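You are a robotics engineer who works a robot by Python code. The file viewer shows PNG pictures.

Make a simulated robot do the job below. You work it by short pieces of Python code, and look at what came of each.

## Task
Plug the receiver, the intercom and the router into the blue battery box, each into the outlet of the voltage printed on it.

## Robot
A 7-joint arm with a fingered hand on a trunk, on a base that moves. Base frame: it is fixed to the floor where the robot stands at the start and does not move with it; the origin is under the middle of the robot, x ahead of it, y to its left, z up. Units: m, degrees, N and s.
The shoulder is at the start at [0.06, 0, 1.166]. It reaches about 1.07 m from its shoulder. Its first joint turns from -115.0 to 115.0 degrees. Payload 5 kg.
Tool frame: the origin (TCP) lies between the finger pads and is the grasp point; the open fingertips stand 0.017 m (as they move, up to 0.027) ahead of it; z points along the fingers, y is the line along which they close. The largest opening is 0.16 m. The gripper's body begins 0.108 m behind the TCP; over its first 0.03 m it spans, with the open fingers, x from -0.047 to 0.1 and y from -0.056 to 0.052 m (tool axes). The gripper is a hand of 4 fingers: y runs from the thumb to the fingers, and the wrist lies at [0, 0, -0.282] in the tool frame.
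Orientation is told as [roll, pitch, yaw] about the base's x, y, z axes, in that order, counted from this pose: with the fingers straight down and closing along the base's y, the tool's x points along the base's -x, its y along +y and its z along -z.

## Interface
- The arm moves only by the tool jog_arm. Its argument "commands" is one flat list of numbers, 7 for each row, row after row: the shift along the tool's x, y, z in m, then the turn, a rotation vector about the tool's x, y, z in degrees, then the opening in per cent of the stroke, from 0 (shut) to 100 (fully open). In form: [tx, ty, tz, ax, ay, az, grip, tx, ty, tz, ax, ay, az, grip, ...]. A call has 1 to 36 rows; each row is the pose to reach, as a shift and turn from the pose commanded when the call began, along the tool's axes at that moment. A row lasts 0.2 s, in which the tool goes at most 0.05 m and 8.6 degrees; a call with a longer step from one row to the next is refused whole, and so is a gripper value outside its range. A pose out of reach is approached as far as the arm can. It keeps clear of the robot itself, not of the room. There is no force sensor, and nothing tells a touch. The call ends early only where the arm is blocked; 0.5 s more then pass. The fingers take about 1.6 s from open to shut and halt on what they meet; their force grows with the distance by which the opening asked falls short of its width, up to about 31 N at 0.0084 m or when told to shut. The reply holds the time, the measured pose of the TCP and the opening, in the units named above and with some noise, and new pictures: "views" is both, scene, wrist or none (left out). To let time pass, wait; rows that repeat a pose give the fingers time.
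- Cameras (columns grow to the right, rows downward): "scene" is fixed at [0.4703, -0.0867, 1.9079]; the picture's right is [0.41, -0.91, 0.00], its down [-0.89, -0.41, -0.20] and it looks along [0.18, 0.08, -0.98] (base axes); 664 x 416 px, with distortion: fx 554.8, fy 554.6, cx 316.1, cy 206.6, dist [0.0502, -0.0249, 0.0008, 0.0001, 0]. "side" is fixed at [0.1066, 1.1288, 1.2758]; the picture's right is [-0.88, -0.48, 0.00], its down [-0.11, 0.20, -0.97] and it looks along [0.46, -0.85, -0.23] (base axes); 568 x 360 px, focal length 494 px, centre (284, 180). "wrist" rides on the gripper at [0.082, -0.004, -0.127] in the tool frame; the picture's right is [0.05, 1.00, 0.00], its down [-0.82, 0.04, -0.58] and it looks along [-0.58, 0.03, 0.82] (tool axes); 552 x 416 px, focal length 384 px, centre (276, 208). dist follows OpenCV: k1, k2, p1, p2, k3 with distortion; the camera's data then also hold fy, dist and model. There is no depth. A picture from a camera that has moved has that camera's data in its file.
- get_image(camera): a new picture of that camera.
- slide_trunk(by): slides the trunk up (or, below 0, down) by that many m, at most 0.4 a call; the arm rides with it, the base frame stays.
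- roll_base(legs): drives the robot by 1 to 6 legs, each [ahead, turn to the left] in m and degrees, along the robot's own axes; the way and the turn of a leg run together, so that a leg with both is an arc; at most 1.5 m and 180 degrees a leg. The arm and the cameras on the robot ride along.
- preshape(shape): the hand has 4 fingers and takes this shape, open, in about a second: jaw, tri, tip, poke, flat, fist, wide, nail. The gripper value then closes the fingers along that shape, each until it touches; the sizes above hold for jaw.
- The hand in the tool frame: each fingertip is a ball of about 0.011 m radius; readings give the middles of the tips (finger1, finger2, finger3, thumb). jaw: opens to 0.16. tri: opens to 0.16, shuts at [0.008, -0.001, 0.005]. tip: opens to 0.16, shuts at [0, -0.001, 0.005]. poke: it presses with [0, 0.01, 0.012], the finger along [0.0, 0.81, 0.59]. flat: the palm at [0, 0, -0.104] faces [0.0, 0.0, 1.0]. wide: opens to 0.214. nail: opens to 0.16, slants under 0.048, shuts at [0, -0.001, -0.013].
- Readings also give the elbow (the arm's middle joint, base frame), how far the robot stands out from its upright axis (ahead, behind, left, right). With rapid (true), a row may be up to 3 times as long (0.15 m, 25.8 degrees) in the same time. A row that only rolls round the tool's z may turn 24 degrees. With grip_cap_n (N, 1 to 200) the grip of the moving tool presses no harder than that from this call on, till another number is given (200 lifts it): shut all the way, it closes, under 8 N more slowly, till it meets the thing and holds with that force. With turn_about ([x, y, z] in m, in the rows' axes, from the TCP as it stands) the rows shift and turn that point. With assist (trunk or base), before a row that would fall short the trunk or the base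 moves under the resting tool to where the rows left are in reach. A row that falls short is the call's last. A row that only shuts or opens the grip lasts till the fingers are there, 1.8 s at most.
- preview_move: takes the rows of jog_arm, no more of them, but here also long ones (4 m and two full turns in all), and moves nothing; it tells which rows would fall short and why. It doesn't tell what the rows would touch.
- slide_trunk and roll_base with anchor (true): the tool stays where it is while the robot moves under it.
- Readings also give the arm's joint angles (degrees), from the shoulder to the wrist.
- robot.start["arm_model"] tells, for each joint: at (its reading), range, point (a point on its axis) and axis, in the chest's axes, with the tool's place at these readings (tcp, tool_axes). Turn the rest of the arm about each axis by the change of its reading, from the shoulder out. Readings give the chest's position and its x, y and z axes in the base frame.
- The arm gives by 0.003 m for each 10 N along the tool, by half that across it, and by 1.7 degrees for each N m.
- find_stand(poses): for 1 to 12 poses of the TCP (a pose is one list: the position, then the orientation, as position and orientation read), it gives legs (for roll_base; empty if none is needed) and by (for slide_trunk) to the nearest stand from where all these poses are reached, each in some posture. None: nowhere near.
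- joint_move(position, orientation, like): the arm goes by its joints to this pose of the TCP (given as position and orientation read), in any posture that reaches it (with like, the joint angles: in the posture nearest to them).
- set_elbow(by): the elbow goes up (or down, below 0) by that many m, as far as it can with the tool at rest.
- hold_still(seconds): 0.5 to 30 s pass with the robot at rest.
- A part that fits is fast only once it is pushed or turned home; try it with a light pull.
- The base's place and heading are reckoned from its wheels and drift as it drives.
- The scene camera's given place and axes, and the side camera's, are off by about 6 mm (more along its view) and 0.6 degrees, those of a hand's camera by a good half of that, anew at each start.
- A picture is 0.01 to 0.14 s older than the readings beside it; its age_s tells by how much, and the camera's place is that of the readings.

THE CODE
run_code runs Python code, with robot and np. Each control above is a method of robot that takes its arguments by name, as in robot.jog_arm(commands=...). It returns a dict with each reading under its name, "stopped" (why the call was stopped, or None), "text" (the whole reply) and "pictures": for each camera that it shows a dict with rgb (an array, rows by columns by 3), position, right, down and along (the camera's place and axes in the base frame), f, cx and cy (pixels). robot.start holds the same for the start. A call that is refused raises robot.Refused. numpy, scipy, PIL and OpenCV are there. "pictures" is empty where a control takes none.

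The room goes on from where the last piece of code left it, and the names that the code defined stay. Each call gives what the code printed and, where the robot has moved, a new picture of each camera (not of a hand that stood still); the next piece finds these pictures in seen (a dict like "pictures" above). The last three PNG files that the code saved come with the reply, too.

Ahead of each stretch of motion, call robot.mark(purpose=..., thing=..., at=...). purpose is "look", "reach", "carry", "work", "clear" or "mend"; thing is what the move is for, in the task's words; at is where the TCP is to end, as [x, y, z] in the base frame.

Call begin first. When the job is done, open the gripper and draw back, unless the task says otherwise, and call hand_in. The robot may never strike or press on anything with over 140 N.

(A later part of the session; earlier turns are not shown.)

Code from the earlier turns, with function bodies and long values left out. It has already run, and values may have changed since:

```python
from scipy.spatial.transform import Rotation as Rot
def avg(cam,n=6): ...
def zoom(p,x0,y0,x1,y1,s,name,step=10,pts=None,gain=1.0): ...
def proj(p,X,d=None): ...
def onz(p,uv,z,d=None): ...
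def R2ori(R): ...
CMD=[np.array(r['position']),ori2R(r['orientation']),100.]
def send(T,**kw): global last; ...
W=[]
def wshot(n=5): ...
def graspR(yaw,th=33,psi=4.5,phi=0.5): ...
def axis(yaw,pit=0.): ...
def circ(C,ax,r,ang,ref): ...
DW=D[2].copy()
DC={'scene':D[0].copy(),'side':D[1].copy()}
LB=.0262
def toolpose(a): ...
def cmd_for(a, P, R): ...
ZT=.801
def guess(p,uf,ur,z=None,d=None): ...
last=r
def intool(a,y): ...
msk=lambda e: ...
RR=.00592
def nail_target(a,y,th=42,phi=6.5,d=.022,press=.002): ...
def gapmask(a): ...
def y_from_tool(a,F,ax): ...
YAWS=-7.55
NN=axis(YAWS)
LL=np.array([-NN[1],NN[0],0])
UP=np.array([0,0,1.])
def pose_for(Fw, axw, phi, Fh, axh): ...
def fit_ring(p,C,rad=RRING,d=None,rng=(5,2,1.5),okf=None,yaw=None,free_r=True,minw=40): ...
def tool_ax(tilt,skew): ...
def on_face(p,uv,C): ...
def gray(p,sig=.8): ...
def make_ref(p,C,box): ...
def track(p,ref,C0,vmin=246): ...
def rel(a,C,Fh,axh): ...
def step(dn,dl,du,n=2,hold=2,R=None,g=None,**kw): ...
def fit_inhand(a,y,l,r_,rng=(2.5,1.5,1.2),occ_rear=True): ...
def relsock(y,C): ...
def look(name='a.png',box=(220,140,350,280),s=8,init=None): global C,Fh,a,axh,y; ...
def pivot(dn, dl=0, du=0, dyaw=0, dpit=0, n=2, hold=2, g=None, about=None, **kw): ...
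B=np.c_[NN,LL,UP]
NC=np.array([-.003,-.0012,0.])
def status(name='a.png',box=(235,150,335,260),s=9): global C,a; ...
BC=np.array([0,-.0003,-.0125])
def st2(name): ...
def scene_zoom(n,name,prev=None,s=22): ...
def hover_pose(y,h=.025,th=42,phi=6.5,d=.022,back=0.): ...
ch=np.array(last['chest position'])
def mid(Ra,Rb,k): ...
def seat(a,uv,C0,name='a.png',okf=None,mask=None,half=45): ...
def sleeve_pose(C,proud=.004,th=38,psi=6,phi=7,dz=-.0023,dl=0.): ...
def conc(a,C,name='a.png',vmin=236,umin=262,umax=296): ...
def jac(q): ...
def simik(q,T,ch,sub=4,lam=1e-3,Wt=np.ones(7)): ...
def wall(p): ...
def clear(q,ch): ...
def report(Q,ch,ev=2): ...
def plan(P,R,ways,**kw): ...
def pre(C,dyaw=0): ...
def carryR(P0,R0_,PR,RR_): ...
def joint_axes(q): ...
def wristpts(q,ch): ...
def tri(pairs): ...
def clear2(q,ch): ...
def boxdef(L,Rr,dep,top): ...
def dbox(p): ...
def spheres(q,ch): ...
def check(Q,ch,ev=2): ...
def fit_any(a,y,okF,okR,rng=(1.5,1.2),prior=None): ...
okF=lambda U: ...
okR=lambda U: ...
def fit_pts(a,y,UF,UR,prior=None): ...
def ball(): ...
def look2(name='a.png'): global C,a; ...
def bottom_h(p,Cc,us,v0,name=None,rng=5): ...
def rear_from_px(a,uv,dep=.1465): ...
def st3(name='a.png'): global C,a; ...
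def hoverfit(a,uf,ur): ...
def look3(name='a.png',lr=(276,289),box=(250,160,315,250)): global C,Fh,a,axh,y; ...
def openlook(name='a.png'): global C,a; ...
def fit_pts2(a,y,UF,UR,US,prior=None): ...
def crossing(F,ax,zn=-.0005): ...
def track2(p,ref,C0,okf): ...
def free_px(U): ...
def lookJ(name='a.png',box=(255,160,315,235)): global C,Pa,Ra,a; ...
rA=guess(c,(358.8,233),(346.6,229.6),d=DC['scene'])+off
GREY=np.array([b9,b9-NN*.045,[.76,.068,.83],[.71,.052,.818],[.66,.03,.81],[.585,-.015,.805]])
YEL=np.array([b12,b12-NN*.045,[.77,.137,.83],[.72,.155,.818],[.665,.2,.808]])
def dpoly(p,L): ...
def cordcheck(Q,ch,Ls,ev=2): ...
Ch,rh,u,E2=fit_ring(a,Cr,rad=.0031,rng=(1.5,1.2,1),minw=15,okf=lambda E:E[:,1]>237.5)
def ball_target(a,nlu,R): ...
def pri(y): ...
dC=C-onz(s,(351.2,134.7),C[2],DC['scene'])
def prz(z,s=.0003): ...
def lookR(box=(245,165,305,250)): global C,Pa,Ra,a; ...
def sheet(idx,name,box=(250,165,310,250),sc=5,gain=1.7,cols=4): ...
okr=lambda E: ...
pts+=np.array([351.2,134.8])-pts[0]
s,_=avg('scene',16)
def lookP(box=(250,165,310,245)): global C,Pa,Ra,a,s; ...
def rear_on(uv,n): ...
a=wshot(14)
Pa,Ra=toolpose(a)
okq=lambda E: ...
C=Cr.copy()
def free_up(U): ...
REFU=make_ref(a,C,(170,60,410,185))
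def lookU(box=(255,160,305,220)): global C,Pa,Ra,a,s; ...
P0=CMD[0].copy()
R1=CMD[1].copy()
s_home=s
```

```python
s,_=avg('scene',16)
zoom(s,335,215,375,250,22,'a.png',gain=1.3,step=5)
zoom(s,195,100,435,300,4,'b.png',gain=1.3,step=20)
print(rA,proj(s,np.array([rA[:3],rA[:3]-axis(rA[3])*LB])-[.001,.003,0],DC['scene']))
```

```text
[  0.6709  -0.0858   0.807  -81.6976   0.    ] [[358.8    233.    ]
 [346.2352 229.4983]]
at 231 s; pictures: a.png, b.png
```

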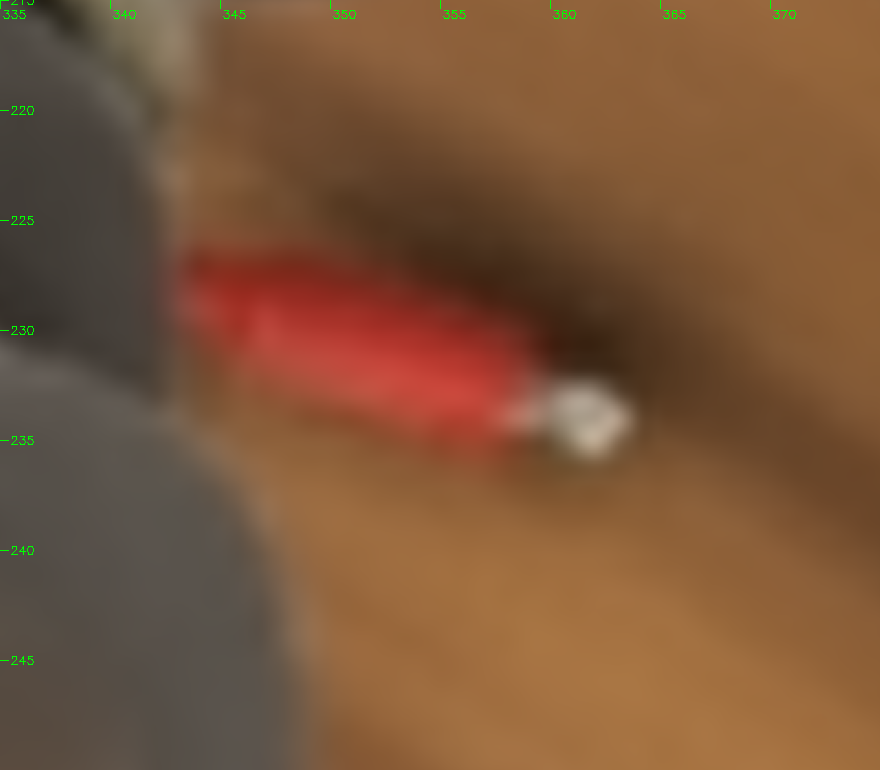

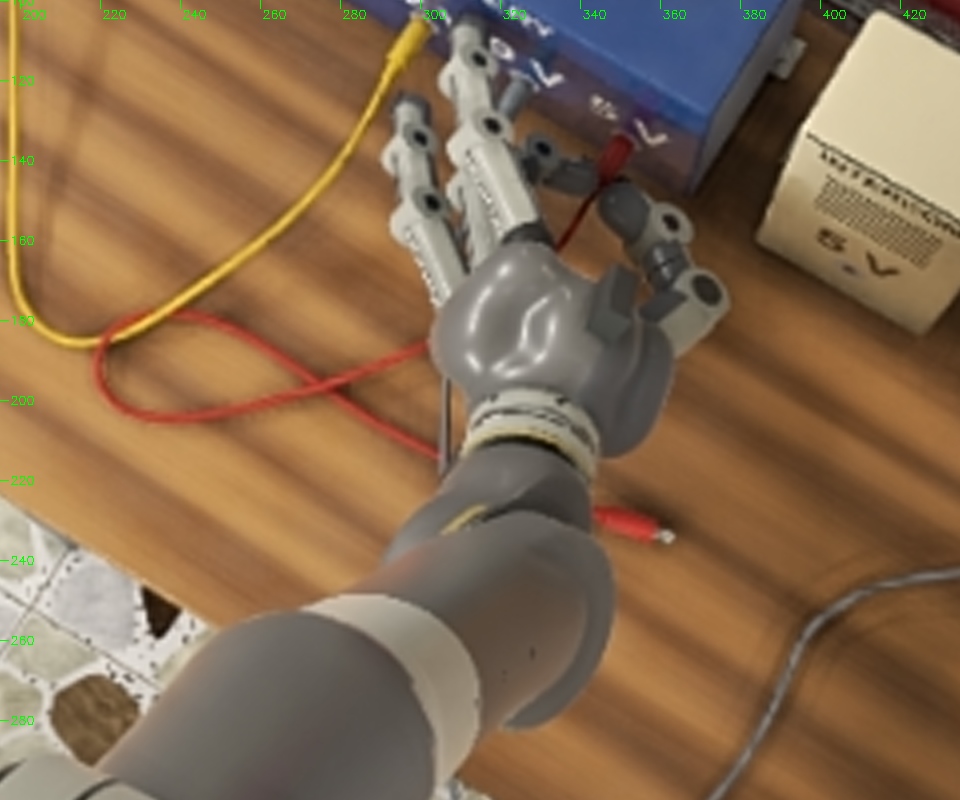

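```python
b5=Ch.copy()
REDB=np.array([b5,b5-NN*.045]+[onz(s,uv,z,DC['scene'])+dC for uv,z in (((333,164),.834),((302,187),.812),((275,196),.808))]); print(REDB)
rA=guess(s,(358.8,233),(346.4,229.5),d=DC['scene']); rA[:3]+=np.array([.0015,.0027,0]); print(rA)
RA_=graspR(rA[3],32,3,6); pt=rA[:3]-axis(rA[3])*.023; pt[2]=ZT+.0062+.026; PA=pt-RA_@NC
Pc,R0_=CMD[0].copy(),CMD[1].copy(); P1=Pc+NN*.0015; UH=UP*np.cos(np.radians(15))-LL*np.sin(np.radians(15))
T0=[(P1,R0_,7),(P1,R0_,13),(P1,R0_,13),(P1-NN*.003+UH*.008,R0_,13),(P1-NN*.009+UH*.023,R0_,13)]
sv=list(CMD); CMD[2]=13
T1=plan(T0[-1][0],R0_,[(np.array([.775,-.012,.885]),mid(R0_,RA_,.25)),(PA+np.array([.02,.008,.03]),mid(R0_,RA_,.85)),(PA,RA_)],v=.03,w=7); CMD[:]=sv; T1+=[T1[-1]]*2
Q=simik(last['joint angles'],T0+T1,ch,sub=2); check(Q,ch,2); cordcheck(Q,ch,[GREY,YEL,REDB],2)
Ci=np.array([.828,-.121,.8405])
Tp=[(PA-UP*.027,RA_,0),(PA,RA_,0)]; Qp=simik(Q[-1],Tp,ch,sub=4); cordcheck(Qp,ch,[GREY,YEL,REDB],1)
Fn,an=np.array([-.004,-.002,-.0005])+tool_ax(31,2)*.0225,tool_ax(31,2)
for ph in (10,15,20):
    Pw,Rw=pose_for(Ci-NN*.022-UP*.006,axis(YAWS+1,9),ph,Fn,an)
    T2=plan(PA,RA_,[(np.array([.72,-.095,.845]),mid(RA_,Rw,.65)),(Pw-NN*.018+UP*.005,mid(RA_,Rw,.96)),(Pw,Rw)],v=.02,w=6)
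    R3=graspR(YAWS,55,6,ph); P3=Ci-NN*.0325+UP*.006-R3@BC
    T3=plan(Pw,Rw,[(Pw+NN*.015+UP*.006,Rw),(P3-NN*.007,R3),(P3,R3)],v=.008,w=5)
    Q2=simik(Qp[-1],T2+T3,ch,sub=2); print('phi',ph,len(T2)); check(Q2,ch,3); cordcheck(Q2,ch,[REDB],3)
```

```text
[[0.8444 0.0074 0.8405]
 [0.7998 0.0133 0.8405]
 [0.7757 0.0165 0.834 ]
 [0.7113 0.0566 0.812 ]
 [0.6724 0.0996 0.808 ]]
[  0.6714  -0.0861   0.807  -81.891    0.    ]
0 [ -1.  58.  -6. 101.  -9. -48. -40.] box 0.010 f3c bat wall 0.227 wr2 table 0.012 cam
2 [ -1.  58.  -6. 101.  -9. -48. -40.] box 0.010 f3c bat wall 0.227 wr2 table 0.012 cam
4 [ -0.  55.  -6. 104. -10. -48. -40.] box 0.019 f3c bat wall 0.221 wr2 table 0.034 cam
6 [ -5.  50.  -8. 109.  -1. -41. -42.] box 0.019 f3c bat wall 0.242 wr2 table 0.060 cam
8 [-13.  46. -14. 112.  13. -32. -46.] box 0.020 f3c bat wall 0.271 wr2 table 0.070 thumb2
10 [-25.  47. -24. 112.  28. -20. -50.] box 0.018 f3c bat wall 0.276 thumb table 0.071 thumb2
12 [-39.  52. -39. 110.  40.  -3. -53.] box 0.019 f3 bat wall 0.276 thumb table 0.068 thumb2
14 [-49.  62. -54. 106.  41.  18. -48.] box 0.022 f3 bat wall 0.278 thumb table 0.061 f1c
16 [-51.  71. -60. 100.  37.  35. -40.] box 0.034 f3 bat wall 0.281 thumb2 table 0.030 f1c
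18 [-51.  73. -60.  98.  36.  39. -38.] box 0.034 f3 itc wall 0.281 thumb2 table 0.018 f1c
19 [-51.  73. -60.  98.  36.  39. -38.] box 0.034 f3 itc wall 0.281 thumb2 table 0.018 f1c
0 ['0.005 cam', '0.003 f1c', '0.031 thumb2']
2 ['0.005 cam', '0.003 f1c', '0.031 thumb2']
4 ['0.025 cam', '0.027 f1c', '0.040 thumb2']
6 ['0.048 cam', '0.047 f1c', '0.060 thumb2']
8 ['0.052 f1c', '0.061 f1c', '0.082 thumb2']
10 ['0.045 f1c', '0.070 f1c', '0.069 f1c']
12 ['0.040 f1c', '0.079 f1', '0.046 f1c']
14 ['0.045 f1', '0.095 f1', '0.022 f1c']
16 ['0.054 f1', '0.117 f1', '0.004 f1']
18 ['0.048 thumb', '0.115 cam', '0.004 f1']
19 ['0.048 thumb', '0.115 cam', '0.004 f1']
0 ['0.026 thumb', '0.102 cam', '0.014 f1']
1 ['0.048 thumb', '0.115 cam', '0.004 f1']
phi 10 14
0 [-50.  71. -59. 100.  37.  35. -40.] box 0.035 f3 itc wall 0.277 thumb2 table 0.021 f1c
3 [-41.  58. -45. 108.  42.  10. -58.] box 0.033 f3 bat wall 0.243 thumb table 0.032 f1c
6 [-16.  47. -20. 111.  32. -11. -69.] box 0.037 f3 bat wall 0.213 thumb table 0.036 f1c
9 [  8.  46.   0. 110.   8. -18. -72.] box 0.040 f3c bat wall 0.185 wr2 table 0.034 f1c
12 [ 28.  53.  18. 101. -19. -13. -78.] box 0.030 f3c bat wall 0.125 wr2 table 0.021 f1c
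15 [ 30.  56.  21.  96. -23.  -9. -79.] box 0.010 f3c bat wall 0.120 wr2 table 0.022 f1c
18 [ 30.  57.  18. 102. -14. -31. -77.] box 0.013 f3c bat wall 0.119 wr2 table 0.024 cam
20 [ 30.  59.  19. 101. -13. -36. -77.] box 0.008 f3c bat wall 0.119 wr2 table 0.016 cam
0 ['0.002 f1']
3 ['0.003 f1c']
6 ['0.006 f1c']
9 ['0.009 f1c']
12 ['0.007 f1']
15 ['-0.000 f1']
18 ['-0.002 f1']
20 ['-0.005 f1']
phi 15 15
0 [-50.  71. -59. 100.  37.  35. -40.] box 0.035 f3 itc wall 0.277 thumb2 table 0.021 f1c
3 [-40.  58. -45. 108.  43.  10. -57.] box 0.034 f3 bat wall 0.245 thumb table 0.034 f1c
6 [-14.  46. -18. 112.  33. -11. -67.] box 0.037 f3 bat wall 0.216 thumb table 0.040 f1c
9 [ 10.  45.   2. 111.   9. -19. -70.] box 0.041 f3c bat wall 0.185 wr2 table 0.039 thumb2
12 [ 32.  53.  21. 104. -19. -14. -74.] box 0.038 f3c bat wall 0.119 wr2 table 0.028 thumb2
15 [ 39.  59.  30.  97. -30.  -7. -78.] box 0.020 f3c bat wall 0.094 fa20 table 0.023 thumb2
18 [ 38.  59.  28.  98. -27. -15. -76.] box 0.011 f3c bat wall 0.098 fa12 table 0.027 thumb2
21 [ 37.  61.  25. 101. -18. -35. -76.] box 0.012 f3c bat wall 0.105 fa12 table 0.015 cam
22 [ 37.  62.  25. 101. -18. -34. -76.] box 0.008 f3c bat wall 0.104 fa20 table 0.015 cam
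0 ['0.002 f1']
3 ['0.004 f1c']
6 ['0.009 f1c']
9 ['0.015 f1c']
12 ['0.015 f1c']
15 ['0.007 f1c']
18 ['0.006 f1c']
21 ['0.003 f1c']
22 ['0.003 f1c']
phi 20 15
0 [-50.  71. -59. 100.  37.  35. -40.] box 0.035 f3 itc wall 0.277 thumb2 table 0.021 f1c
3 [-38.  56. -43. 109.  45.   8. -58.] box 0.034 f3 bat wall 0.244 thumb table 0.036 f1c
6 [ -8.  45. -13. 113.  31. -14. -67.] box 0.038 f3 bat wall 0.214 thumb table 0.040 thumb2
9 [ 17.  46.   9. 112.   5. -19. -68.] box 0.042 f3c bat wall 0.169 wr2 table 0.036 thumb2
12 [ 40.  56.  28. 103. -25. -12. -73.] box 0.040 f3c bat wall 0.099 wr2 table 0.024 thumb2
15 [ 47.  64.  39.  95. -38.  -3. -78.] box 0.021 f3c bat wall 0.065 fa20 table 0.018 thumb2
18 [ 45.  63.  36.  97. -34. -12. -76.] box 0.012 f3c bat wall 0.072 fa20 table 0.023 thumb2
21 [ 43.  65.  31. 101. -23. -33. -76.] box 0.012 f3c bat wall 0.085 fa20 table 0.013 cam
22 [ 43.  65.  31. 100. -23. -32. -76.] box 0.008 f3c bat wall 0.084 fa20 table 0.013 cam
0 ['0.003 f1']
3 ['0.006 f1c']
6 ['0.014 f1c']
9 ['0.022 f1c']
12 ['0.022 f1c']
15 ['0.013 f1c']
18 ['0.013 f1c']
21 ['0.009 f1c']
22 ['0.009 f1c']
at 231 s; pictures: none, as the robot has not moved
```

```python
import itertools
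q0=np.array(last['joint angles']); Q0=simik(q0,T0,ch,sub=2)
res=[]
def mk1(k1,r1,k2,r2):
    Ra_=Rot.from_rotvec(NN*np.radians(r1)).as_matrix()@mid(R0_,RA_,k1); Rb_=Rot.from_rotvec(NN*np.radians(r2)).as_matrix()@mid(R0_,RA_,k2)
    sv=list(CMD); CMD[2]=13
    T=plan(T0[-1][0],R0_,[(np.array([.765,-.02,.885]),Ra_),(PA+np.array([.025,.008,.035]),Rb_),(PA,RA_)],v=.03,w=7); CMD[:]=sv; return T
for k1,r1,r2 in itertools.product((.25,.4),(-12,-6,0,6,12),(-12,-6,0,6,12)):
    T=mk1(k1,r1,.78,r2); Q=simik(Q0[-1],T,ch,sub=1); tr=np.abs(np.diff(np.vstack([Q0[-1],Q]),axis=0)).sum(0)
    res.append((tr@[2,2,1.5,1.5,.6,.6,.4],k1,r1,r2,Q[-1].round(0),len(T)))
res.sort(key=lambda r:r[0])
for r_ in res[:8]: print(r_)
```

```text
(np.float64(348.17083973842125), 0.4, 12, 12, array([-47.,  67., -53.,  98.,  22.,  34., -25.]), 13)
(np.float64(353.46752652988), 0.4, 6, 12, array([-48.,  68., -55.,  98.,  25.,  35., -29.]), 13)
(np.float64(358.156860581494), 0.4, 12, 6, array([-48.,  69., -55.,  98.,  26.,  36., -30.]), 13)
(np.float64(362.00816504315173), 0.4, 6, 6, array([-49.,  70., -57.,  98.,  30.,  37., -33.]), 13)
(np.float64(363.3517790719428), 0.4, 0, 12, array([-49.,  70., -57.,  98.,  29.,  37., -32.]), 13)
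(np.float64(368.1249368516067), 0.4, 0, 6, array([-50.,  72., -59.,  98.,  33.,  38., -36.]), 13)
(np.float64(369.2673080094533), 0.25, 6, 12, array([-48.,  68., -55.,  98.,  25.,  35., -28.]), 13)
(np.float64(371.637384750946), 0.4, 12, 0, array([-49.,  71., -58.,  98.,  31.,  37., -33.]), 13)
at 231 s; pictures: none, as the robot has not moved
```

```python
import time
rng_=np.random.default_rng(1)
def rv(v): return Rot.from_rotvec(np.radians(v)).as_matrix()
def mk1(p):
    Ra_=rv([p[1],p[2],0])@mid(R0_,RA_,p[0]); Rb_=rv([p[3],p[4],0])@mid(R0_,RA_,.8)
    sv=list(CMD); CMD[2]=13
    T=plan(T0[-1][0],R0_,[(np.array([.765,-.02,.888]),Ra_),(PA+np.array([.025,.008,.035]),Rb_),(PA,RA_)],v=.03,w=7); CMD[:]=sv; return T
def mk2(p,ph,P_=None,R_=None,F_=None,a_=None):
    P_=PA if P_ is None else P_; R_=RA_ if R_ is None else R_; F_=Fn if F_ is None else F_; a_=an if a_ is None else a_
    Pw,Rw=pose_for(Ci-NN*.020-UP*.005,axis(YAWS+1,9),ph,F_,a_)
    return plan(P_,R_,[(np.array([.70,-.085,.845]),rv([p[0],p[1],0])@mid(R_,Rw,.4)),(Pw-NN*.03+UP*.008+LL*.003,rv([p[2],p[3],0])@mid(R_,Rw,.85)),(Pw,Rw)],v=.02,w=6)
WJ=np.array([2,2,1.5,1.5,.6,.6,.4])
def trav(q,Q): return np.abs(np.diff(np.vstack([q,Q]),axis=0)).sum(0)@WJ
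def cost(p,ph=17):
    T=mk1(p[:5]); Q=simik(Q0[-1],T,ch,sub=1); T2=mk2(p[5:],ph); Q2=simik(Q[-1],T2,ch,sub=1)
    return trav(Q0[-1],Q)+trav(Q[-1],Q2)+6*max(0,20-abs(Q2[-1][5]))+4*(len(T)+len(T2)),Q[-1],Q2[-1]
t0=time.time(); p=np.array([.4,10,0,10,0,0,0,0,0.]); best=cost(p); print(best,time.time()-t0)
lim=np.array([.55,22,22,15,15,12,12,8,8]); n=0
while time.time()-t0<45:
    pn=np.clip(p+rng_.normal(size=9)*np.r_[.05,[3.]*8]*(rng_.random(9)<.5),np.r_[.2,-lim[1:]],lim); c=cost(pn); n+=1
    if c[0]<best[0]: p,best=pn,c
print(n,p.round(2),best[0],best[1].round(0),best[2].round(0))
```

```text
(np.float64(1003.9839564695957), array([-46.3056,  66.7293, -52.4681,  98.4389,  20.8628,  33.9328, -24.8726]), array([ 38.3837,  58.7629,  27.6188,  96.7698, -51.9655,  -9.4684, -53.8412])) 0.32454609870910645
125 [ 0.45 10.97 16.11 15.    7.54 -0.45 -5.65 -1.56 -8.  ] 607.1761893329515 [-37.  59. -39.  98.  -9.  31.  -0.] [ -9.  62. -35.  97. -47. -53.   6.]
at 231 s; pictures: none, as the robot has not moved
```

```python
pp=p.copy(); T1=mk1(pp[:5]); T1+=[T1[-1]]*2
Q=simik(q0,T0+T1,ch,sub=2); check(Q,ch,2); cordcheck(Q,ch,[GREY,YEL,REDB],2); print([R2ori(t[1]).round(0) for t in T1[::2]])
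T2=mk2(pp[5:],17); Pw,Rw=T2[-1][:2]; R3=graspR(YAWS,55,6,17); P3=Ci-NN*.0325+UP*.006-R3@BC
T3=plan(Pw,Rw,[(Pw+NN*.013+UP*.005,Rw),(P3-NN*.007,R3),(P3,R3)],v=.008,w=5)
Q2=simik(Q[-1],T2+T3,ch,sub=2); check(Q2,ch,2); cordcheck(Q2,ch,[REDB],2); print([R2ori(t[1]).round(0) for t in T2[::2]])
```

```text
0 [ -1.  58.  -6. 101.  -9. -48. -40.] box 0.010 f3c bat wall 0.227 wr2 table 0.012 cam
2 [ -1.  58.  -6. 101.  -9. -48. -40.] box 0.010 f3c bat wall 0.227 wr2 table 0.012 cam
4 [ -0.  55.  -6. 104. -10. -48. -40.] box 0.019 f3c bat wall 0.221 wr2 table 0.034 cam
6 [ -3.  50.  -6. 105. -10. -34. -39.] box 0.004 f3c bat wall 0.242 wr2 table 0.058 thumb2
8 [ -5.  46.  -6. 103. -11. -15. -37.] box 0.003 f3c bat wall 0.262 wr2 table 0.071 thumb2
10 [ -5.  44.  -6.  99. -12.   4. -37.] box -0.002 f3c bat wall 0.271 wr2 table 0.080 thumb2
12 [ -9.  44. -10.  98. -11.  17. -33.] box -0.011 f3c bat wall 0.277 wr2 table 0.083 thumb2
14 [-15.  44. -18. 101.  -8.  21. -24.] box 0.010 f3 bat wall 0.268 thumb table 0.073 thumb2
16 [-28.  50. -31. 102.  -8.  25. -10.] box 0.029 f3 bat wall 0.273 thumb table 0.046 f1c
18 [-37.  59. -39.  98.  -9.  31.  -1.] box 0.034 f3 itc wall 0.281 thumb2 table 0.018 f1c
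20 [-37.  59. -39.  98.  -9.  31.  -1.] box 0.034 f3 itc wall 0.281 thumb2 table 0.018 f1c
0 ['0.005 cam', '0.003 f1c', '0.031 thumb2']
2 ['0.005 cam', '0.003 f1c', '0.031 thumb2']
4 ['0.025 cam', '0.027 f1c', '0.040 thumb2']
6 ['0.054 cam', '0.042 f1c', '0.049 thumb2']
8 ['0.061 f1c', '0.057 f1c', '0.064 thumb2']
10 ['0.058 f1c', '0.067 f1c', '0.081 thumb2']
12 ['0.051 f1c', '0.079 f1c', '0.069 f1c']
14 ['0.052 f1c', '0.101 f1', '0.035 f1c']
16 ['0.054 f1', '0.114 f1', '0.012 f1c']
18 ['0.048 thumb', '0.115 cam', '0.004 f1']
20 ['0.048 thumb', '0.115 cam', '0.004 f1']
[array([ 33., -50., -30.]), array([ 28., -40., -36.]), array([ 23., -31., -43.]), array([ 17., -23., -50.]), array([ 14., -20., -61.]), array([ 10., -20., -72.]), array([  8., -30., -81.]), array([  7., -32., -83.])]
0 [-38.  58. -39. 100.  -9.  27.  -1.] box 0.035 f3 itc wall 0.277 thumb2 table 0.021 f1c
2 [-37.  55. -39. 107.  -9.  10.  -1.] box 0.034 f3 bat wall 0.255 thumb table 0.034 f1c
4 [-36.  54. -40. 112. -10.  -6.  -1.] box 0.035 f3 bat wall 0.234 thumb table 0.039 thumb2
6 [-32.  55. -39. 115. -11. -21.  -2.] box 0.038 f3 bat wall 0.215 thumb table 0.036 thumb2
8 [-27.  56. -38. 115. -14. -34.  -4.] box 0.039 f3c bat wall 0.198 thumb table 0.033 thumb2
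10 [-21.  58. -38. 112. -18. -46.  -6.] box 0.039 f3c bat wall 0.183 thumb table 0.029 thumb2
12 [-14.  60. -36. 106. -30. -52.  -3.] box 0.034 f3c bat wall 0.147 wr2 table 0.025 thumb2
14 [ -9.  62. -35.  97. -47. -53.   6.] box 0.023 f3c bat wall 0.127 wr2 table 0.020 thumb2
16 [ -9.  62. -36.  94. -49. -53.   8.] box 0.011 f3c bat wall 0.128 wr2 table 0.025 thumb2
18 [ -9.  63. -34.  99. -32. -57.  -4.] box 0.012 f3c bat wall 0.123 wr2 table 0.026 thumb2
20 [ -9.  64. -32. 101. -17. -63. -13.] box 0.012 f3c bat wall 0.122 wr2 table 0.014 cam
21 [ -9.  64. -32. 100. -18. -62. -13.] box 0.008 f3c bat wall 0.122 wr2 table 0.014 cam
0 ['0.003 f1']
2 ['0.008 f1c']
4 ['0.011 f1c']
6 ['0.014 f1c']
8 ['0.014 f1c']
10 ['0.012 f1c']
12 ['0.011 f1c']
14 ['0.010 f1c']
16 ['0.009 f1c']
18 ['0.008 f1c']
20 ['0.006 f1c']
21 ['0.005 f1c']
[array([  8., -32., -81.]), array([ 13., -34., -72.]), array([ 17., -35., -64.]), array([ 20., -38., -55.]), array([ 22., -40., -45.]), array([ 23., -43., -35.]), array([ 22., -43., -24.]), array([ 21., -39., -16.])]
at 231 s; pictures: none, as the robot has not moved
```

```python
def mk1(p):
    Ra_=rv([p[1],p[2],0])@mid(R0_,RA_,p[0]); Rb_=rv([p[3],p[4],0])@mid(R0_,RA_,.8)
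    sv=list(CMD); CMD[2]=13
    T=plan(T0[-1][0],R0_,[(np.array([.73,-.025,.888]),Ra_),(PA+np.array([.012,.006,.033]),Rb_),(PA,RA_)],v=.03,w=7); CMD[:]=sv; return T
for pq in ([.45,11,16,15,7.5],[.45,11,12,13,5]):
    T1=mk1(pq); T1+=[T1[-1]]*2
    Q=simik(q0,T0+T1,ch,sub=2); check(Q[4:],ch,2); cordcheck(Q[4:],ch,[GREY,YEL,REDB],3)
    Q2=simik(Q[-1],mk2(pp[5:],17),ch,sub=1); print(Q2[-1].round(0))
```

```text
0 [ -0.  55.  -6. 104. -10. -48. -40.] box 0.019 f3c bat wall 0.221 wr2 table 0.034 cam
2 [ -3.  49.  -6. 107.  -9. -36. -39.] box 0.018 f3c bat wall 0.238 wr2 table 0.058 thumb2
4 [ -5.  44.  -7. 108.  -9. -18. -38.] box 0.018 f3c bat wall 0.253 wr2 table 0.071 thumb2
6 [ -5.  41.  -7. 106. -10.  -0. -37.] box 0.017 f3c bat wall 0.261 wr2 table 0.080 thumb2
8 [ -9.  40. -11. 105.  -8.  12. -33.] box 0.020 f3 bat wall 0.267 wr2 table 0.083 thumb2
10 [-16.  42. -19. 105.  -5.  19. -25.] box 0.027 f3 bat wall 0.263 thumb table 0.071 thumb2
12 [-29.  50. -32. 103.  -6.  24. -12.] box 0.035 f3 bat wall 0.272 thumb table 0.044 f1c
14 [-38.  59. -40.  98.  -6.  31.  -3.] box 0.034 f3 itc wall 0.281 thumb2 table 0.018 f1c
16 [-38.  59. -40.  98.  -6.  31.  -3.] box 0.034 f3 itc wall 0.281 thumb2 table 0.018 f1c
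0 ['0.025 cam', '0.027 f1c', '0.040 thumb2']
3 ['0.060 f1c', '0.055 f1c', '0.065 thumb2']
6 ['0.060 f1c', '0.075 f1c', '0.087 f1c']
9 ['0.054 f1c', '0.097 f1', '0.052 f1c']
12 ['0.054 f1', '0.115 f1', '0.012 f1c']
15 ['0.048 thumb', '0.115 cam', '0.004 f1']
16 ['0.048 thumb', '0.115 cam', '0.004 f1']
[ -7.  60. -32.  97. -49. -51.   4.]
0 [ -0.  55.  -6. 104. -10. -48. -40.] box 0.019 f3c bat wall 0.221 wr2 table 0.034 cam
2 [ -3.  49.  -6. 108.  -8. -37. -39.] box 0.019 f3c bat wall 0.236 wr2 table 0.057 thumb2
4 [ -5.  44.  -7. 109.  -6. -22. -38.] box 0.021 f3c bat wall 0.251 wr2 table 0.070 thumb2
6 [ -7.  41.  -9. 109.  -5.  -6. -37.] box 0.021 f3c bat wall 0.259 wr2 table 0.078 thumb2
8 [-13.  40. -16. 108.  -2.   5. -34.] box 0.025 f3c bat wall 0.268 wr2 table 0.080 thumb2
10 [-21.  43. -24. 107.   1.  14. -27.] box 0.030 f3 bat wall 0.264 thumb table 0.069 thumb2
12 [-33.  51. -36. 104.   2.  22. -16.] box 0.036 f3 bat wall 0.272 thumb table 0.046 f1c
14 [-40.  61. -43.  98.   1.  31.  -8.] box 0.034 f3 itc wall 0.281 thumb2 table 0.018 f1c
16 [-40.  61. -43.  98.   1.  31.  -8.] box 0.034 f3 itc wall 0.281 thumb2 table 0.018 f1c
0 ['0.025 cam', '0.027 f1c', '0.040 thumb2']
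3 ['0.060 f1c', '0.056 f1c', '0.065 thumb2']
6 ['0.063 f1c', '0.078 f1c', '0.088 f1c']
9 ['0.056 f1c', '0.099 f1', '0.054 f1c']
12 ['0.055 f1', '0.115 f1', '0.014 f1c']
15 ['0.048 thumb', '0.115 cam', '0.004 f1']
16 ['0.048 thumb', '0.115 cam', '0.004 f1']
[ -2.  58. -25.  97. -52. -45.  -1.]
at 231 s; pictures: none, as the robot has not moved
```

```python
T1=mk1([.45,11,15,14.5,7]); T1+=[T1[-1]]*2
robot.mark(purpose='clear',thing="red plug in the battery box 5 V outlet",at=[float(v) for v in T0[-1][0]])
send(T0)
a_rel=wshot(6); u=proj(a_rel,b5,DW)[0]; zoom(a_rel,u[0]-45,u[1]-45,u[0]+45,u[1]+45,8,'b.png',gain=1.8)
robot.mark(purpose='reach',thing="red lead's free plug (for the intercom)",at=[float(v) for v in PA-UP*.027])
send(T1)
a=wshot(10); Pa,Ra=toolpose(a)
U=proj(a,np.array([rA[:3],rA[:3]-axis(rA[3])*LB]),DW); print(U)
zoom(a,235,105,335,205,9,'a.png',gain=1.4,step=10,pts=U);
```

```text
t 233.4 pos [0.8129, 0.0106, 0.8617] ori [34.2, -52.4, -28.7] w 0.0217 stopped None
 tips [[0.0306, 0.1221, -0.0127], [-0.0002, 0.0211, -0.0122], [-0.0297, 0.1239, -0.0137], [-0.0002, -0.0231, -0.0137]]
 q [-0.4, 54.9, -5.7, 104.3, -10.4, -48.1, -39.9] elbow [0.3996, -0.0009, 1.3564] chest [0.001, 0.0, 1.1657]
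t 236.9 pos [0.6692, -0.0606, 0.8309] ori [7.1, -32.3, -82.7] w 0.0217 stopped None
 tips [[0.0306, 0.1221, -0.0127], [-0.0002, 0.0211, -0.0122], [-0.0297, 0.1239, -0.0137], [-0.0002, -0.0231, -0.0137]]
 q [-38.9, 59.7, -40.8, 98.3, -4.6, 30.8, -3.9] elbow [0.3463, 0.2017, 1.336] chest [0.0007, -0.0002, 1.1657]
[[276.0733 160.9848]
 [282.1001 129.0996]]
at 237 s; pictures: scene, wrist, side, b.png, a.png
```

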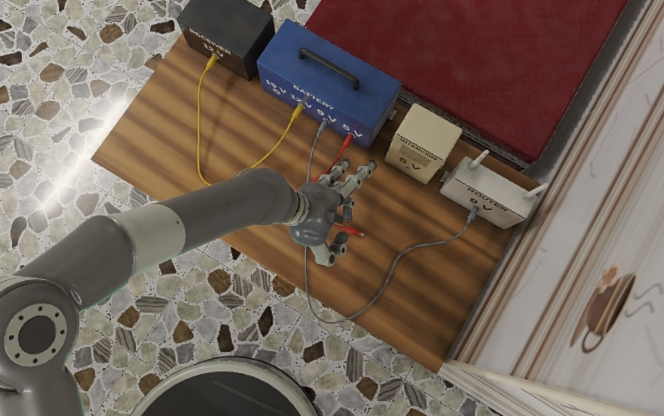

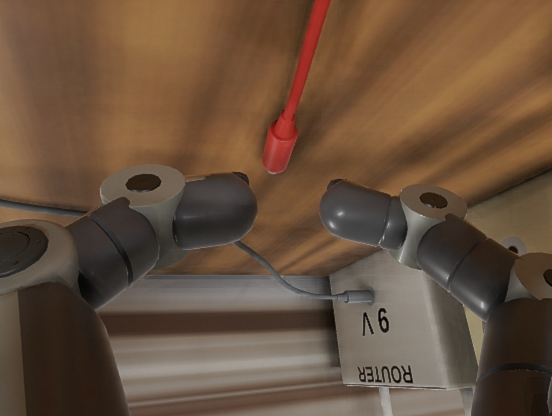

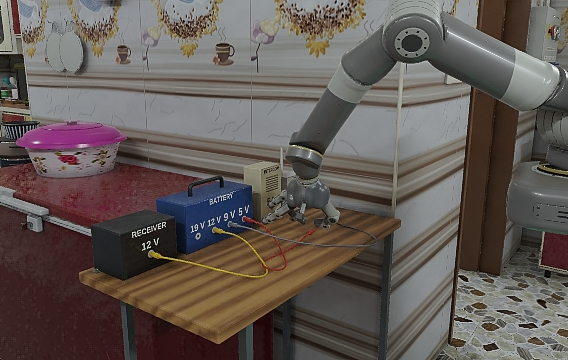

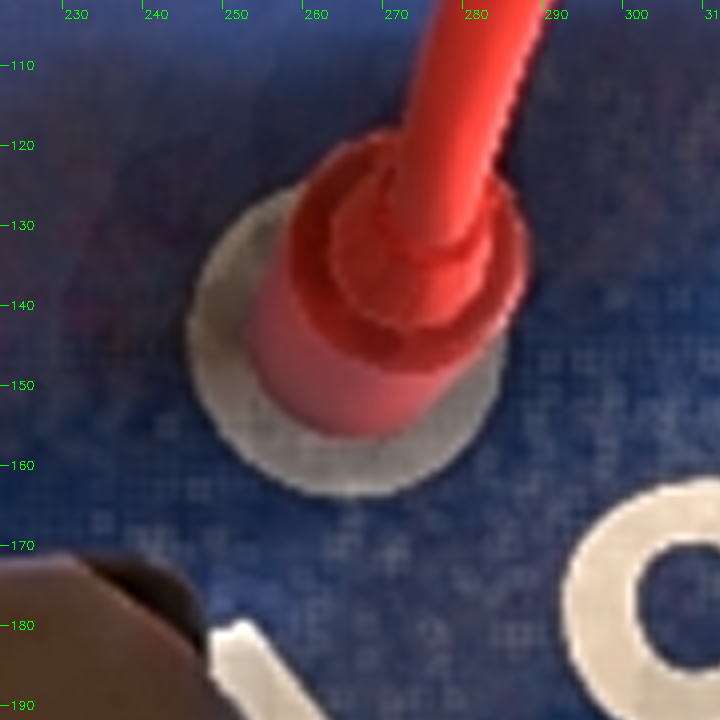

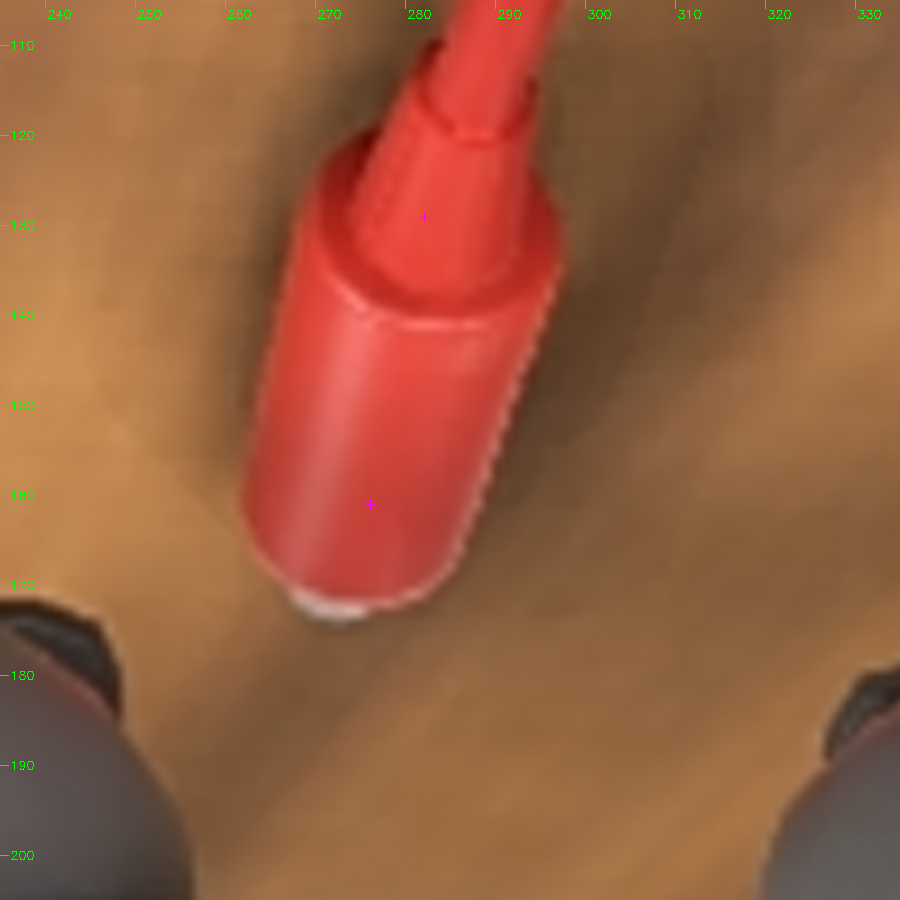

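```python
y,E=hoverfit(a,(274.5,162),(283,130)); print(y)
UF=[(262.2,163),(264.5,168),(277,172.7),(281,171.6),(285,168.2)]
UR=[(269,126.5),(272,121.8),(296,127),(297.6,132),(295,137.7),(290,140.6),(284,141.6),(278,140.3),(272,135.8)]
US=[(263.8,150),(266.3,138),(289.5,157),(294,143.5)]
y1=fit_pts2(a,y,UF,UR,US); print(y1)
zoom(a,245,105,315,185,11,'a.png',gain=1.4,step=10,pts=E); print(toolpose(a)[0],CMD[0])
```

```text
plug [  0.6715  -0.0895   0.8059 -85.4377   2.7594] rms px 0.52 sd [0.0004 0.0012 0.0006 0.2912 0.4203]
[  0.6715  -0.0895   0.8059 -85.4377   2.7594]
[-0.4  0.1 -0.3 -0.   0.   0.8 -0.9 -1.6  1.1  0.7 -0.7 -0.3 -0.1 -0.4  0.5  0.9  0.7  0.4]
[  0.6714  -0.0893   0.8057 -85.0301   1.404 ]
[ 0.6675 -0.0626  0.8322] [ 0.669  -0.0606  0.8317]
at 237 s; pictures: a.png
```

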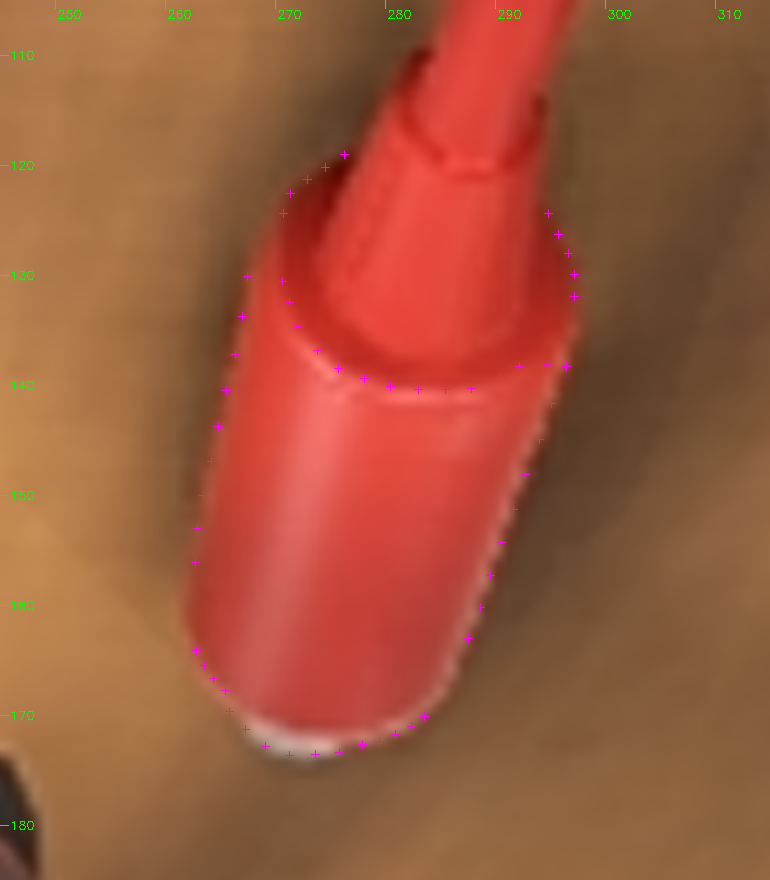

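```python
y=np.array([.6713,-.0883,.8062,-85.0,0.5])
R=graspR(y[3],32,5.5,5.5); pt=y[:3]-axis(y[3])*.0228; pt[2]=y[2]-.0012
Pt,Rt=cmd_for(a,pt-R@np.array([-.004,-.0012,-.0005]),R); print(Pt,R2ori(Rt))
P0,Rq=CMD[0].copy(),CMD[1].copy()
send([(P0+(Pt-P0)*k,mid(Rq,Rt,min(1,k*1.4)),13) for k in(.35,.7,.92,1,1,1)])
a=wshot(12); Pa,Ra=toolpose(a); print('lag',CMD[0]-Pa); F3,ax3=intool(a,y); crossing(F3,ax3)
zoom(a,245,160,335,245,10,'a.png',gain=1.5,step=5,pts=proj(a,np.array([y[:3],y[:3]-axis(*y[3:])*LB]),DW));
```

```text
[ 0.6717 -0.0602  0.8021] [  6.4218 -32.2161 -82.9544]
t 238.5 pos [0.6708, -0.0606, 0.8035] ori [6.7, -32.5, -82.9] w 0.0214 stopped None
 tips [[0.0298, 0.1221, -0.0119], [-0.0002, 0.0211, -0.0122], [-0.0297, 0.1239, -0.0137], [-0.0002, -0.0231, -0.0137]]
 q [-37.9, 63.2, -39.7, 96.1, -3.8, 30.3, -2.6] elbow [0.3581, 0.1999, 1.3125] chest [0.0005, 0.0, 1.1658]
lag [ 0.0017  0.0017 -0.0012]
front in tool [-0.0238 -0.0033  0.0114] tilt 31.6 skew 5.7
contact d 22.9 mm, x_c -4.4, y -1.0; rear in tool [-1.6 -0.7 -2.2]
at 238 s; pictures: scene, wrist, side, a.png
```

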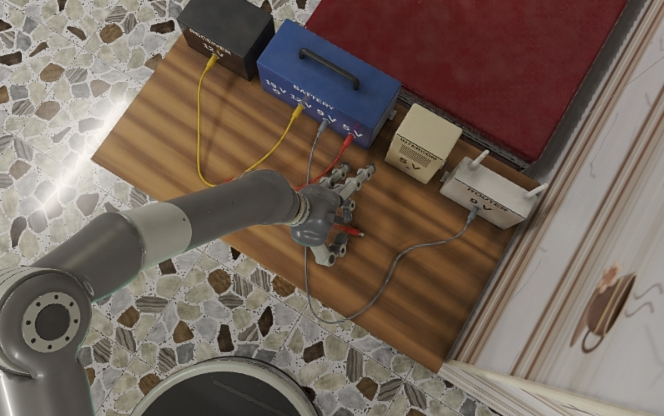

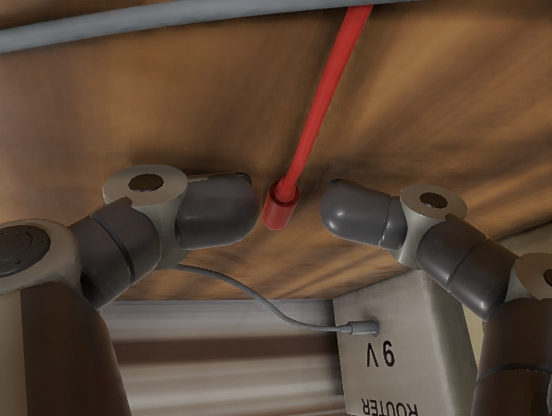

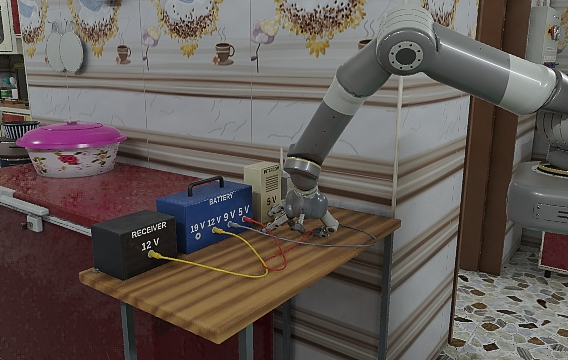

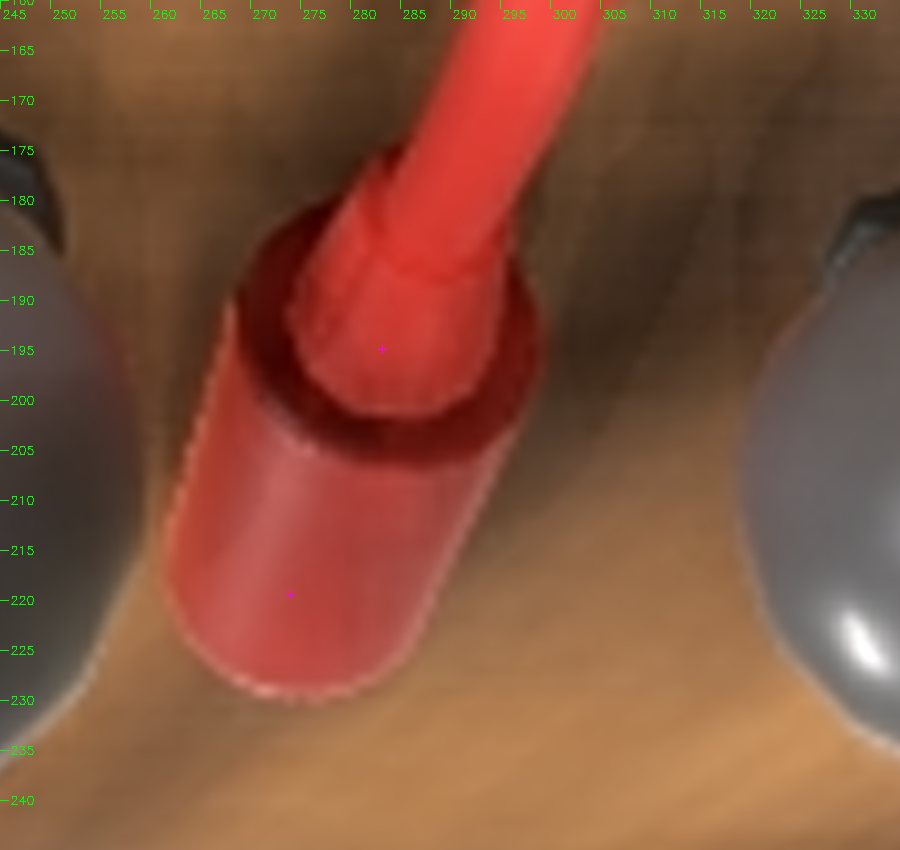

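```python
UF=[(261.4,218),(263,223),(267,227.6),(272,229.9),(277,230.3),(282,228.4),(286,224.6)]
UR=[(277,180.3),(272,183.5),(269,189),(269,195),(272,201),(277,205),(283,206.8),(289,206.5),(295,203),(298.8,197.5),(299,192),(297,186.5)]
US=[(263.3,206),(266,197),(290,215.5),(294,207.5)]
y1=fit_pts2(a,y,UF,UR,US); print(y1); F3,ax3=intool(a,y1); crossing(F3,ax3); print(proj(a,np.array([y1[:3]-axis(*y1[3:])*LB]),DW))
s,_=avg('scene',10)
```

```text
[-0.6 -0.9 -0.3  0.1  0.8  0.3  0.7 -1.  -0.4 -0.3 -0.2  0.1  0.1 -0.2  0.1 -0.6  0.7  0.2  0.6  1.5  1.1 -1.2 -0.7]
[  0.6715  -0.0883   0.8054 -85.2426   0.6882]
front in tool [-0.0234 -0.0032  0.0121] tilt 31.3 skew 5.9
contact d 24.4 mm, x_c -2.6, y -0.6; rear in tool [-1.1 -0.5 -1.4]
[[283.9065 192.7349]]
at 238 s; pictures: none, as the robot has not moved
```

```python
R1=CMD[1].copy(); P1=CMD[0]-axis(-85)*.0003-UP*.0013+axis(5)*.0007
send([(P1,R1,13),(P1,R1,13),(P1,R1,0)],grip_cap_n=5)
robot.mark(purpose='carry',thing="red lead's plug to the intercom's 5 V socket",at=[float(v) for v in Ci-NN*.04])
send([(P1+UP*h,R1,0) for h in(.003,.010,.017,.021,.021,.021)],grip_cap_n=12)
a=wshot(12); Pa,Ra=toolpose(a)
zoom(a,250,160,315,245,11,'a.png',gain=1.6,step=5);
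```

```text
t 240.6 pos [0.6735, -0.0592, 0.8033] ori [7.1, -32.3, -83.5] w 0.0034 stopped None
 tips [[0.0301, 0.1184, -0.0109], [0.0002, 0.0098, -0.0113], [-0.0303, 0.113, -0.0054], [-0.0001, -0.0169, -0.0134]]
 q [-37.8, 63.3, -39.7, 95.8, -3.6, 30.4, -2.2] elbow [0.3584, 0.2012, 1.3144] chest [0.0004, 0.0001, 1.1658]
t 242.1 pos [0.6722, -0.0598, 0.8232] ori [6.6, -32.5, -83.3] w 0.0019 stopped None
 tips [[0.0305, 0.0985, 0.0031], [0.0002, 0.0098, -0.0113], [-0.03, 0.0966, 0.0031], [-0.0001, -0.0169, -0.0134]]
 q [-38.3, 61.2, -40.4, 96.4, -4.8, 32.4, -3.4] elbow [0.3544, 0.1982, 1.3257] chest [0.0007, 0.0001, 1.1657]
at 242 s; pictures: scene, wrist, side, a.png
```

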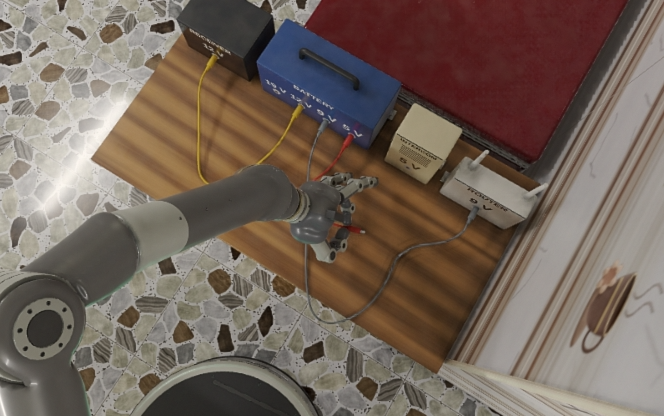

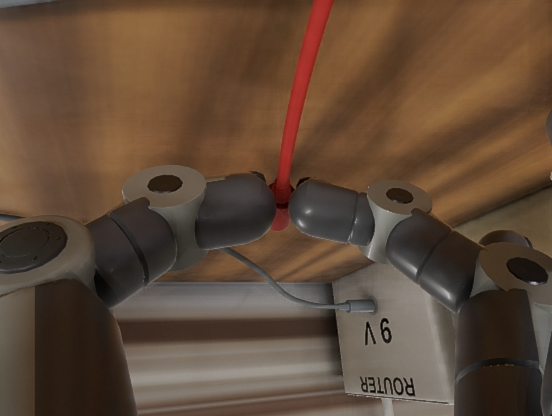

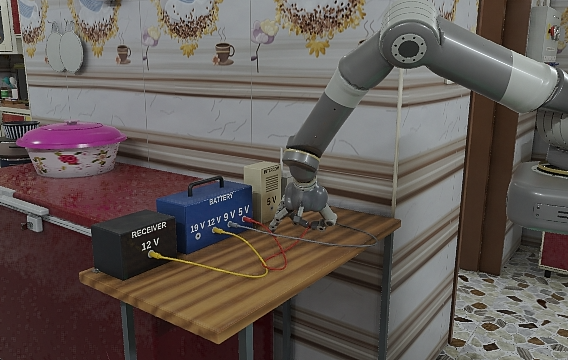

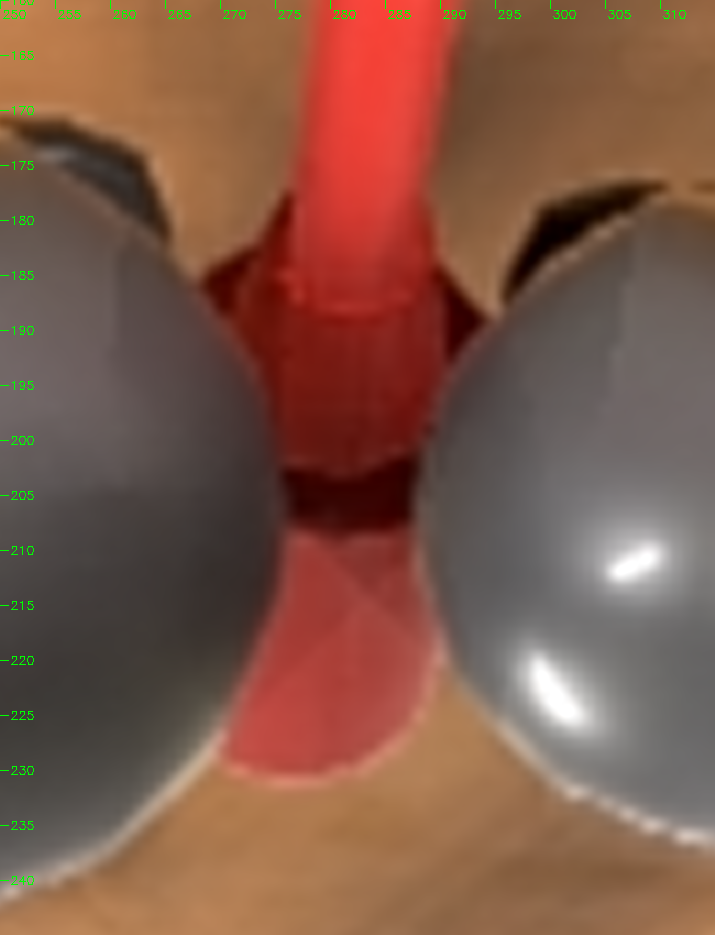

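```python
UF=[(270,229.8),(273,231),(277,231.4),(281,230.7),(285,228.6),(288,225.3),(290,220.5)]
UR=[(268.3,185.5),(271,182.6),(273,181.4),(277,208.2),(281,208.6),(285,208.3),(290.5,184.3),(293,187.6),(294,189.5)]
y=fit_pts2(a,y_from_tool(a,F3,ax3),UF,UR,[]); F3,ax3=intool(a,y); crossing(F3,ax3)
y=fit_pts2(a,y,UF,UR,[],prz(-.0026)); F3,ax3=intool(a,y); crossing(F3,ax3); Fh,axh=F3.copy(),ax3.copy()
# intercom socket from earlier wrist views and the scene camera
s,_=avg('scene',12); zoom(s,392,150,424,182,24,'a.png',gain=1.2,step=4,pts=proj(s,np.array([Ci])-dC,DC['scene']))
for i in (108,109,110):
    w=W[i]; uv={108:(139,293),109:(131,318),110:(131,318)}[i]
    Cn,rr,u,E1=fit_ring(w,on_face(w,uv,b5),rad=.0031,rng=(2,1.2),minw=12); Cm,r2,u2,E2=fit_ring(w,Cn,rad=.0092,rng=(2,1.2),minw=5)
    Cb,r3,u3,E3=fit_ring(w,b5,rad=.0092,rng=(3,1.2),minw=12)
    print(i,Cn,round(rr*1e3,2),round(r2*1e3,2),'b5',((Cb-b5)@B*1e3).round(1),round(r3*1e3,2),'rel',((Cn-Cb)@B*1e3).round(1))
print(((Ci-b5)@B*1e3).round(1))
```

```text
[ 0.3  0.3 -0.  -0.2 -0.3 -0.3  0.8 -1.4  0.5  1.  -0.5 -0.2  0.9  0.5 -0.5 -0.7]
front in tool [-0.0235 -0.0022  0.0116] tilt 32.1 skew 0.5
contact d 22.7 mm, x_c -4.3, y -2.0; rear in tool [-1.3 -2.  -2.3]
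[ 0.3  0.3 -0.  -0.2 -0.3 -0.3  0.8 -1.5  0.4  0.9 -0.7 -0.4  0.8  0.4 -0.6 -0.8  0.1]
front in tool [-0.0234 -0.0022  0.0114] tilt 32.1 skew 0.5
contact d 22.3 mm, x_c -4.5, y -2.0; rear in tool [-1.2 -2.  -2.6]
108 [ 0.8272 -0.122   0.8412] 3.16 9.08 b5 [-0.   0.5  1. ] 9.17 rel [  -0.  -131.    -0.2]
109 [ 0.8271 -0.1228  0.8405] 3.15 9.09 b5 [ 0.  -0.1  0.2] 9.19 rel [  -0.  -131.3   -0.1]
110 [ 0.8271 -0.1228  0.8405] 3.15 9.09 b5 [ 0.  -0.1  0.2] 9.19 rel [   0.  -131.3   -0.2]
[   0.6 -129.5    0. ]
at 242 s; pictures: a.png
```

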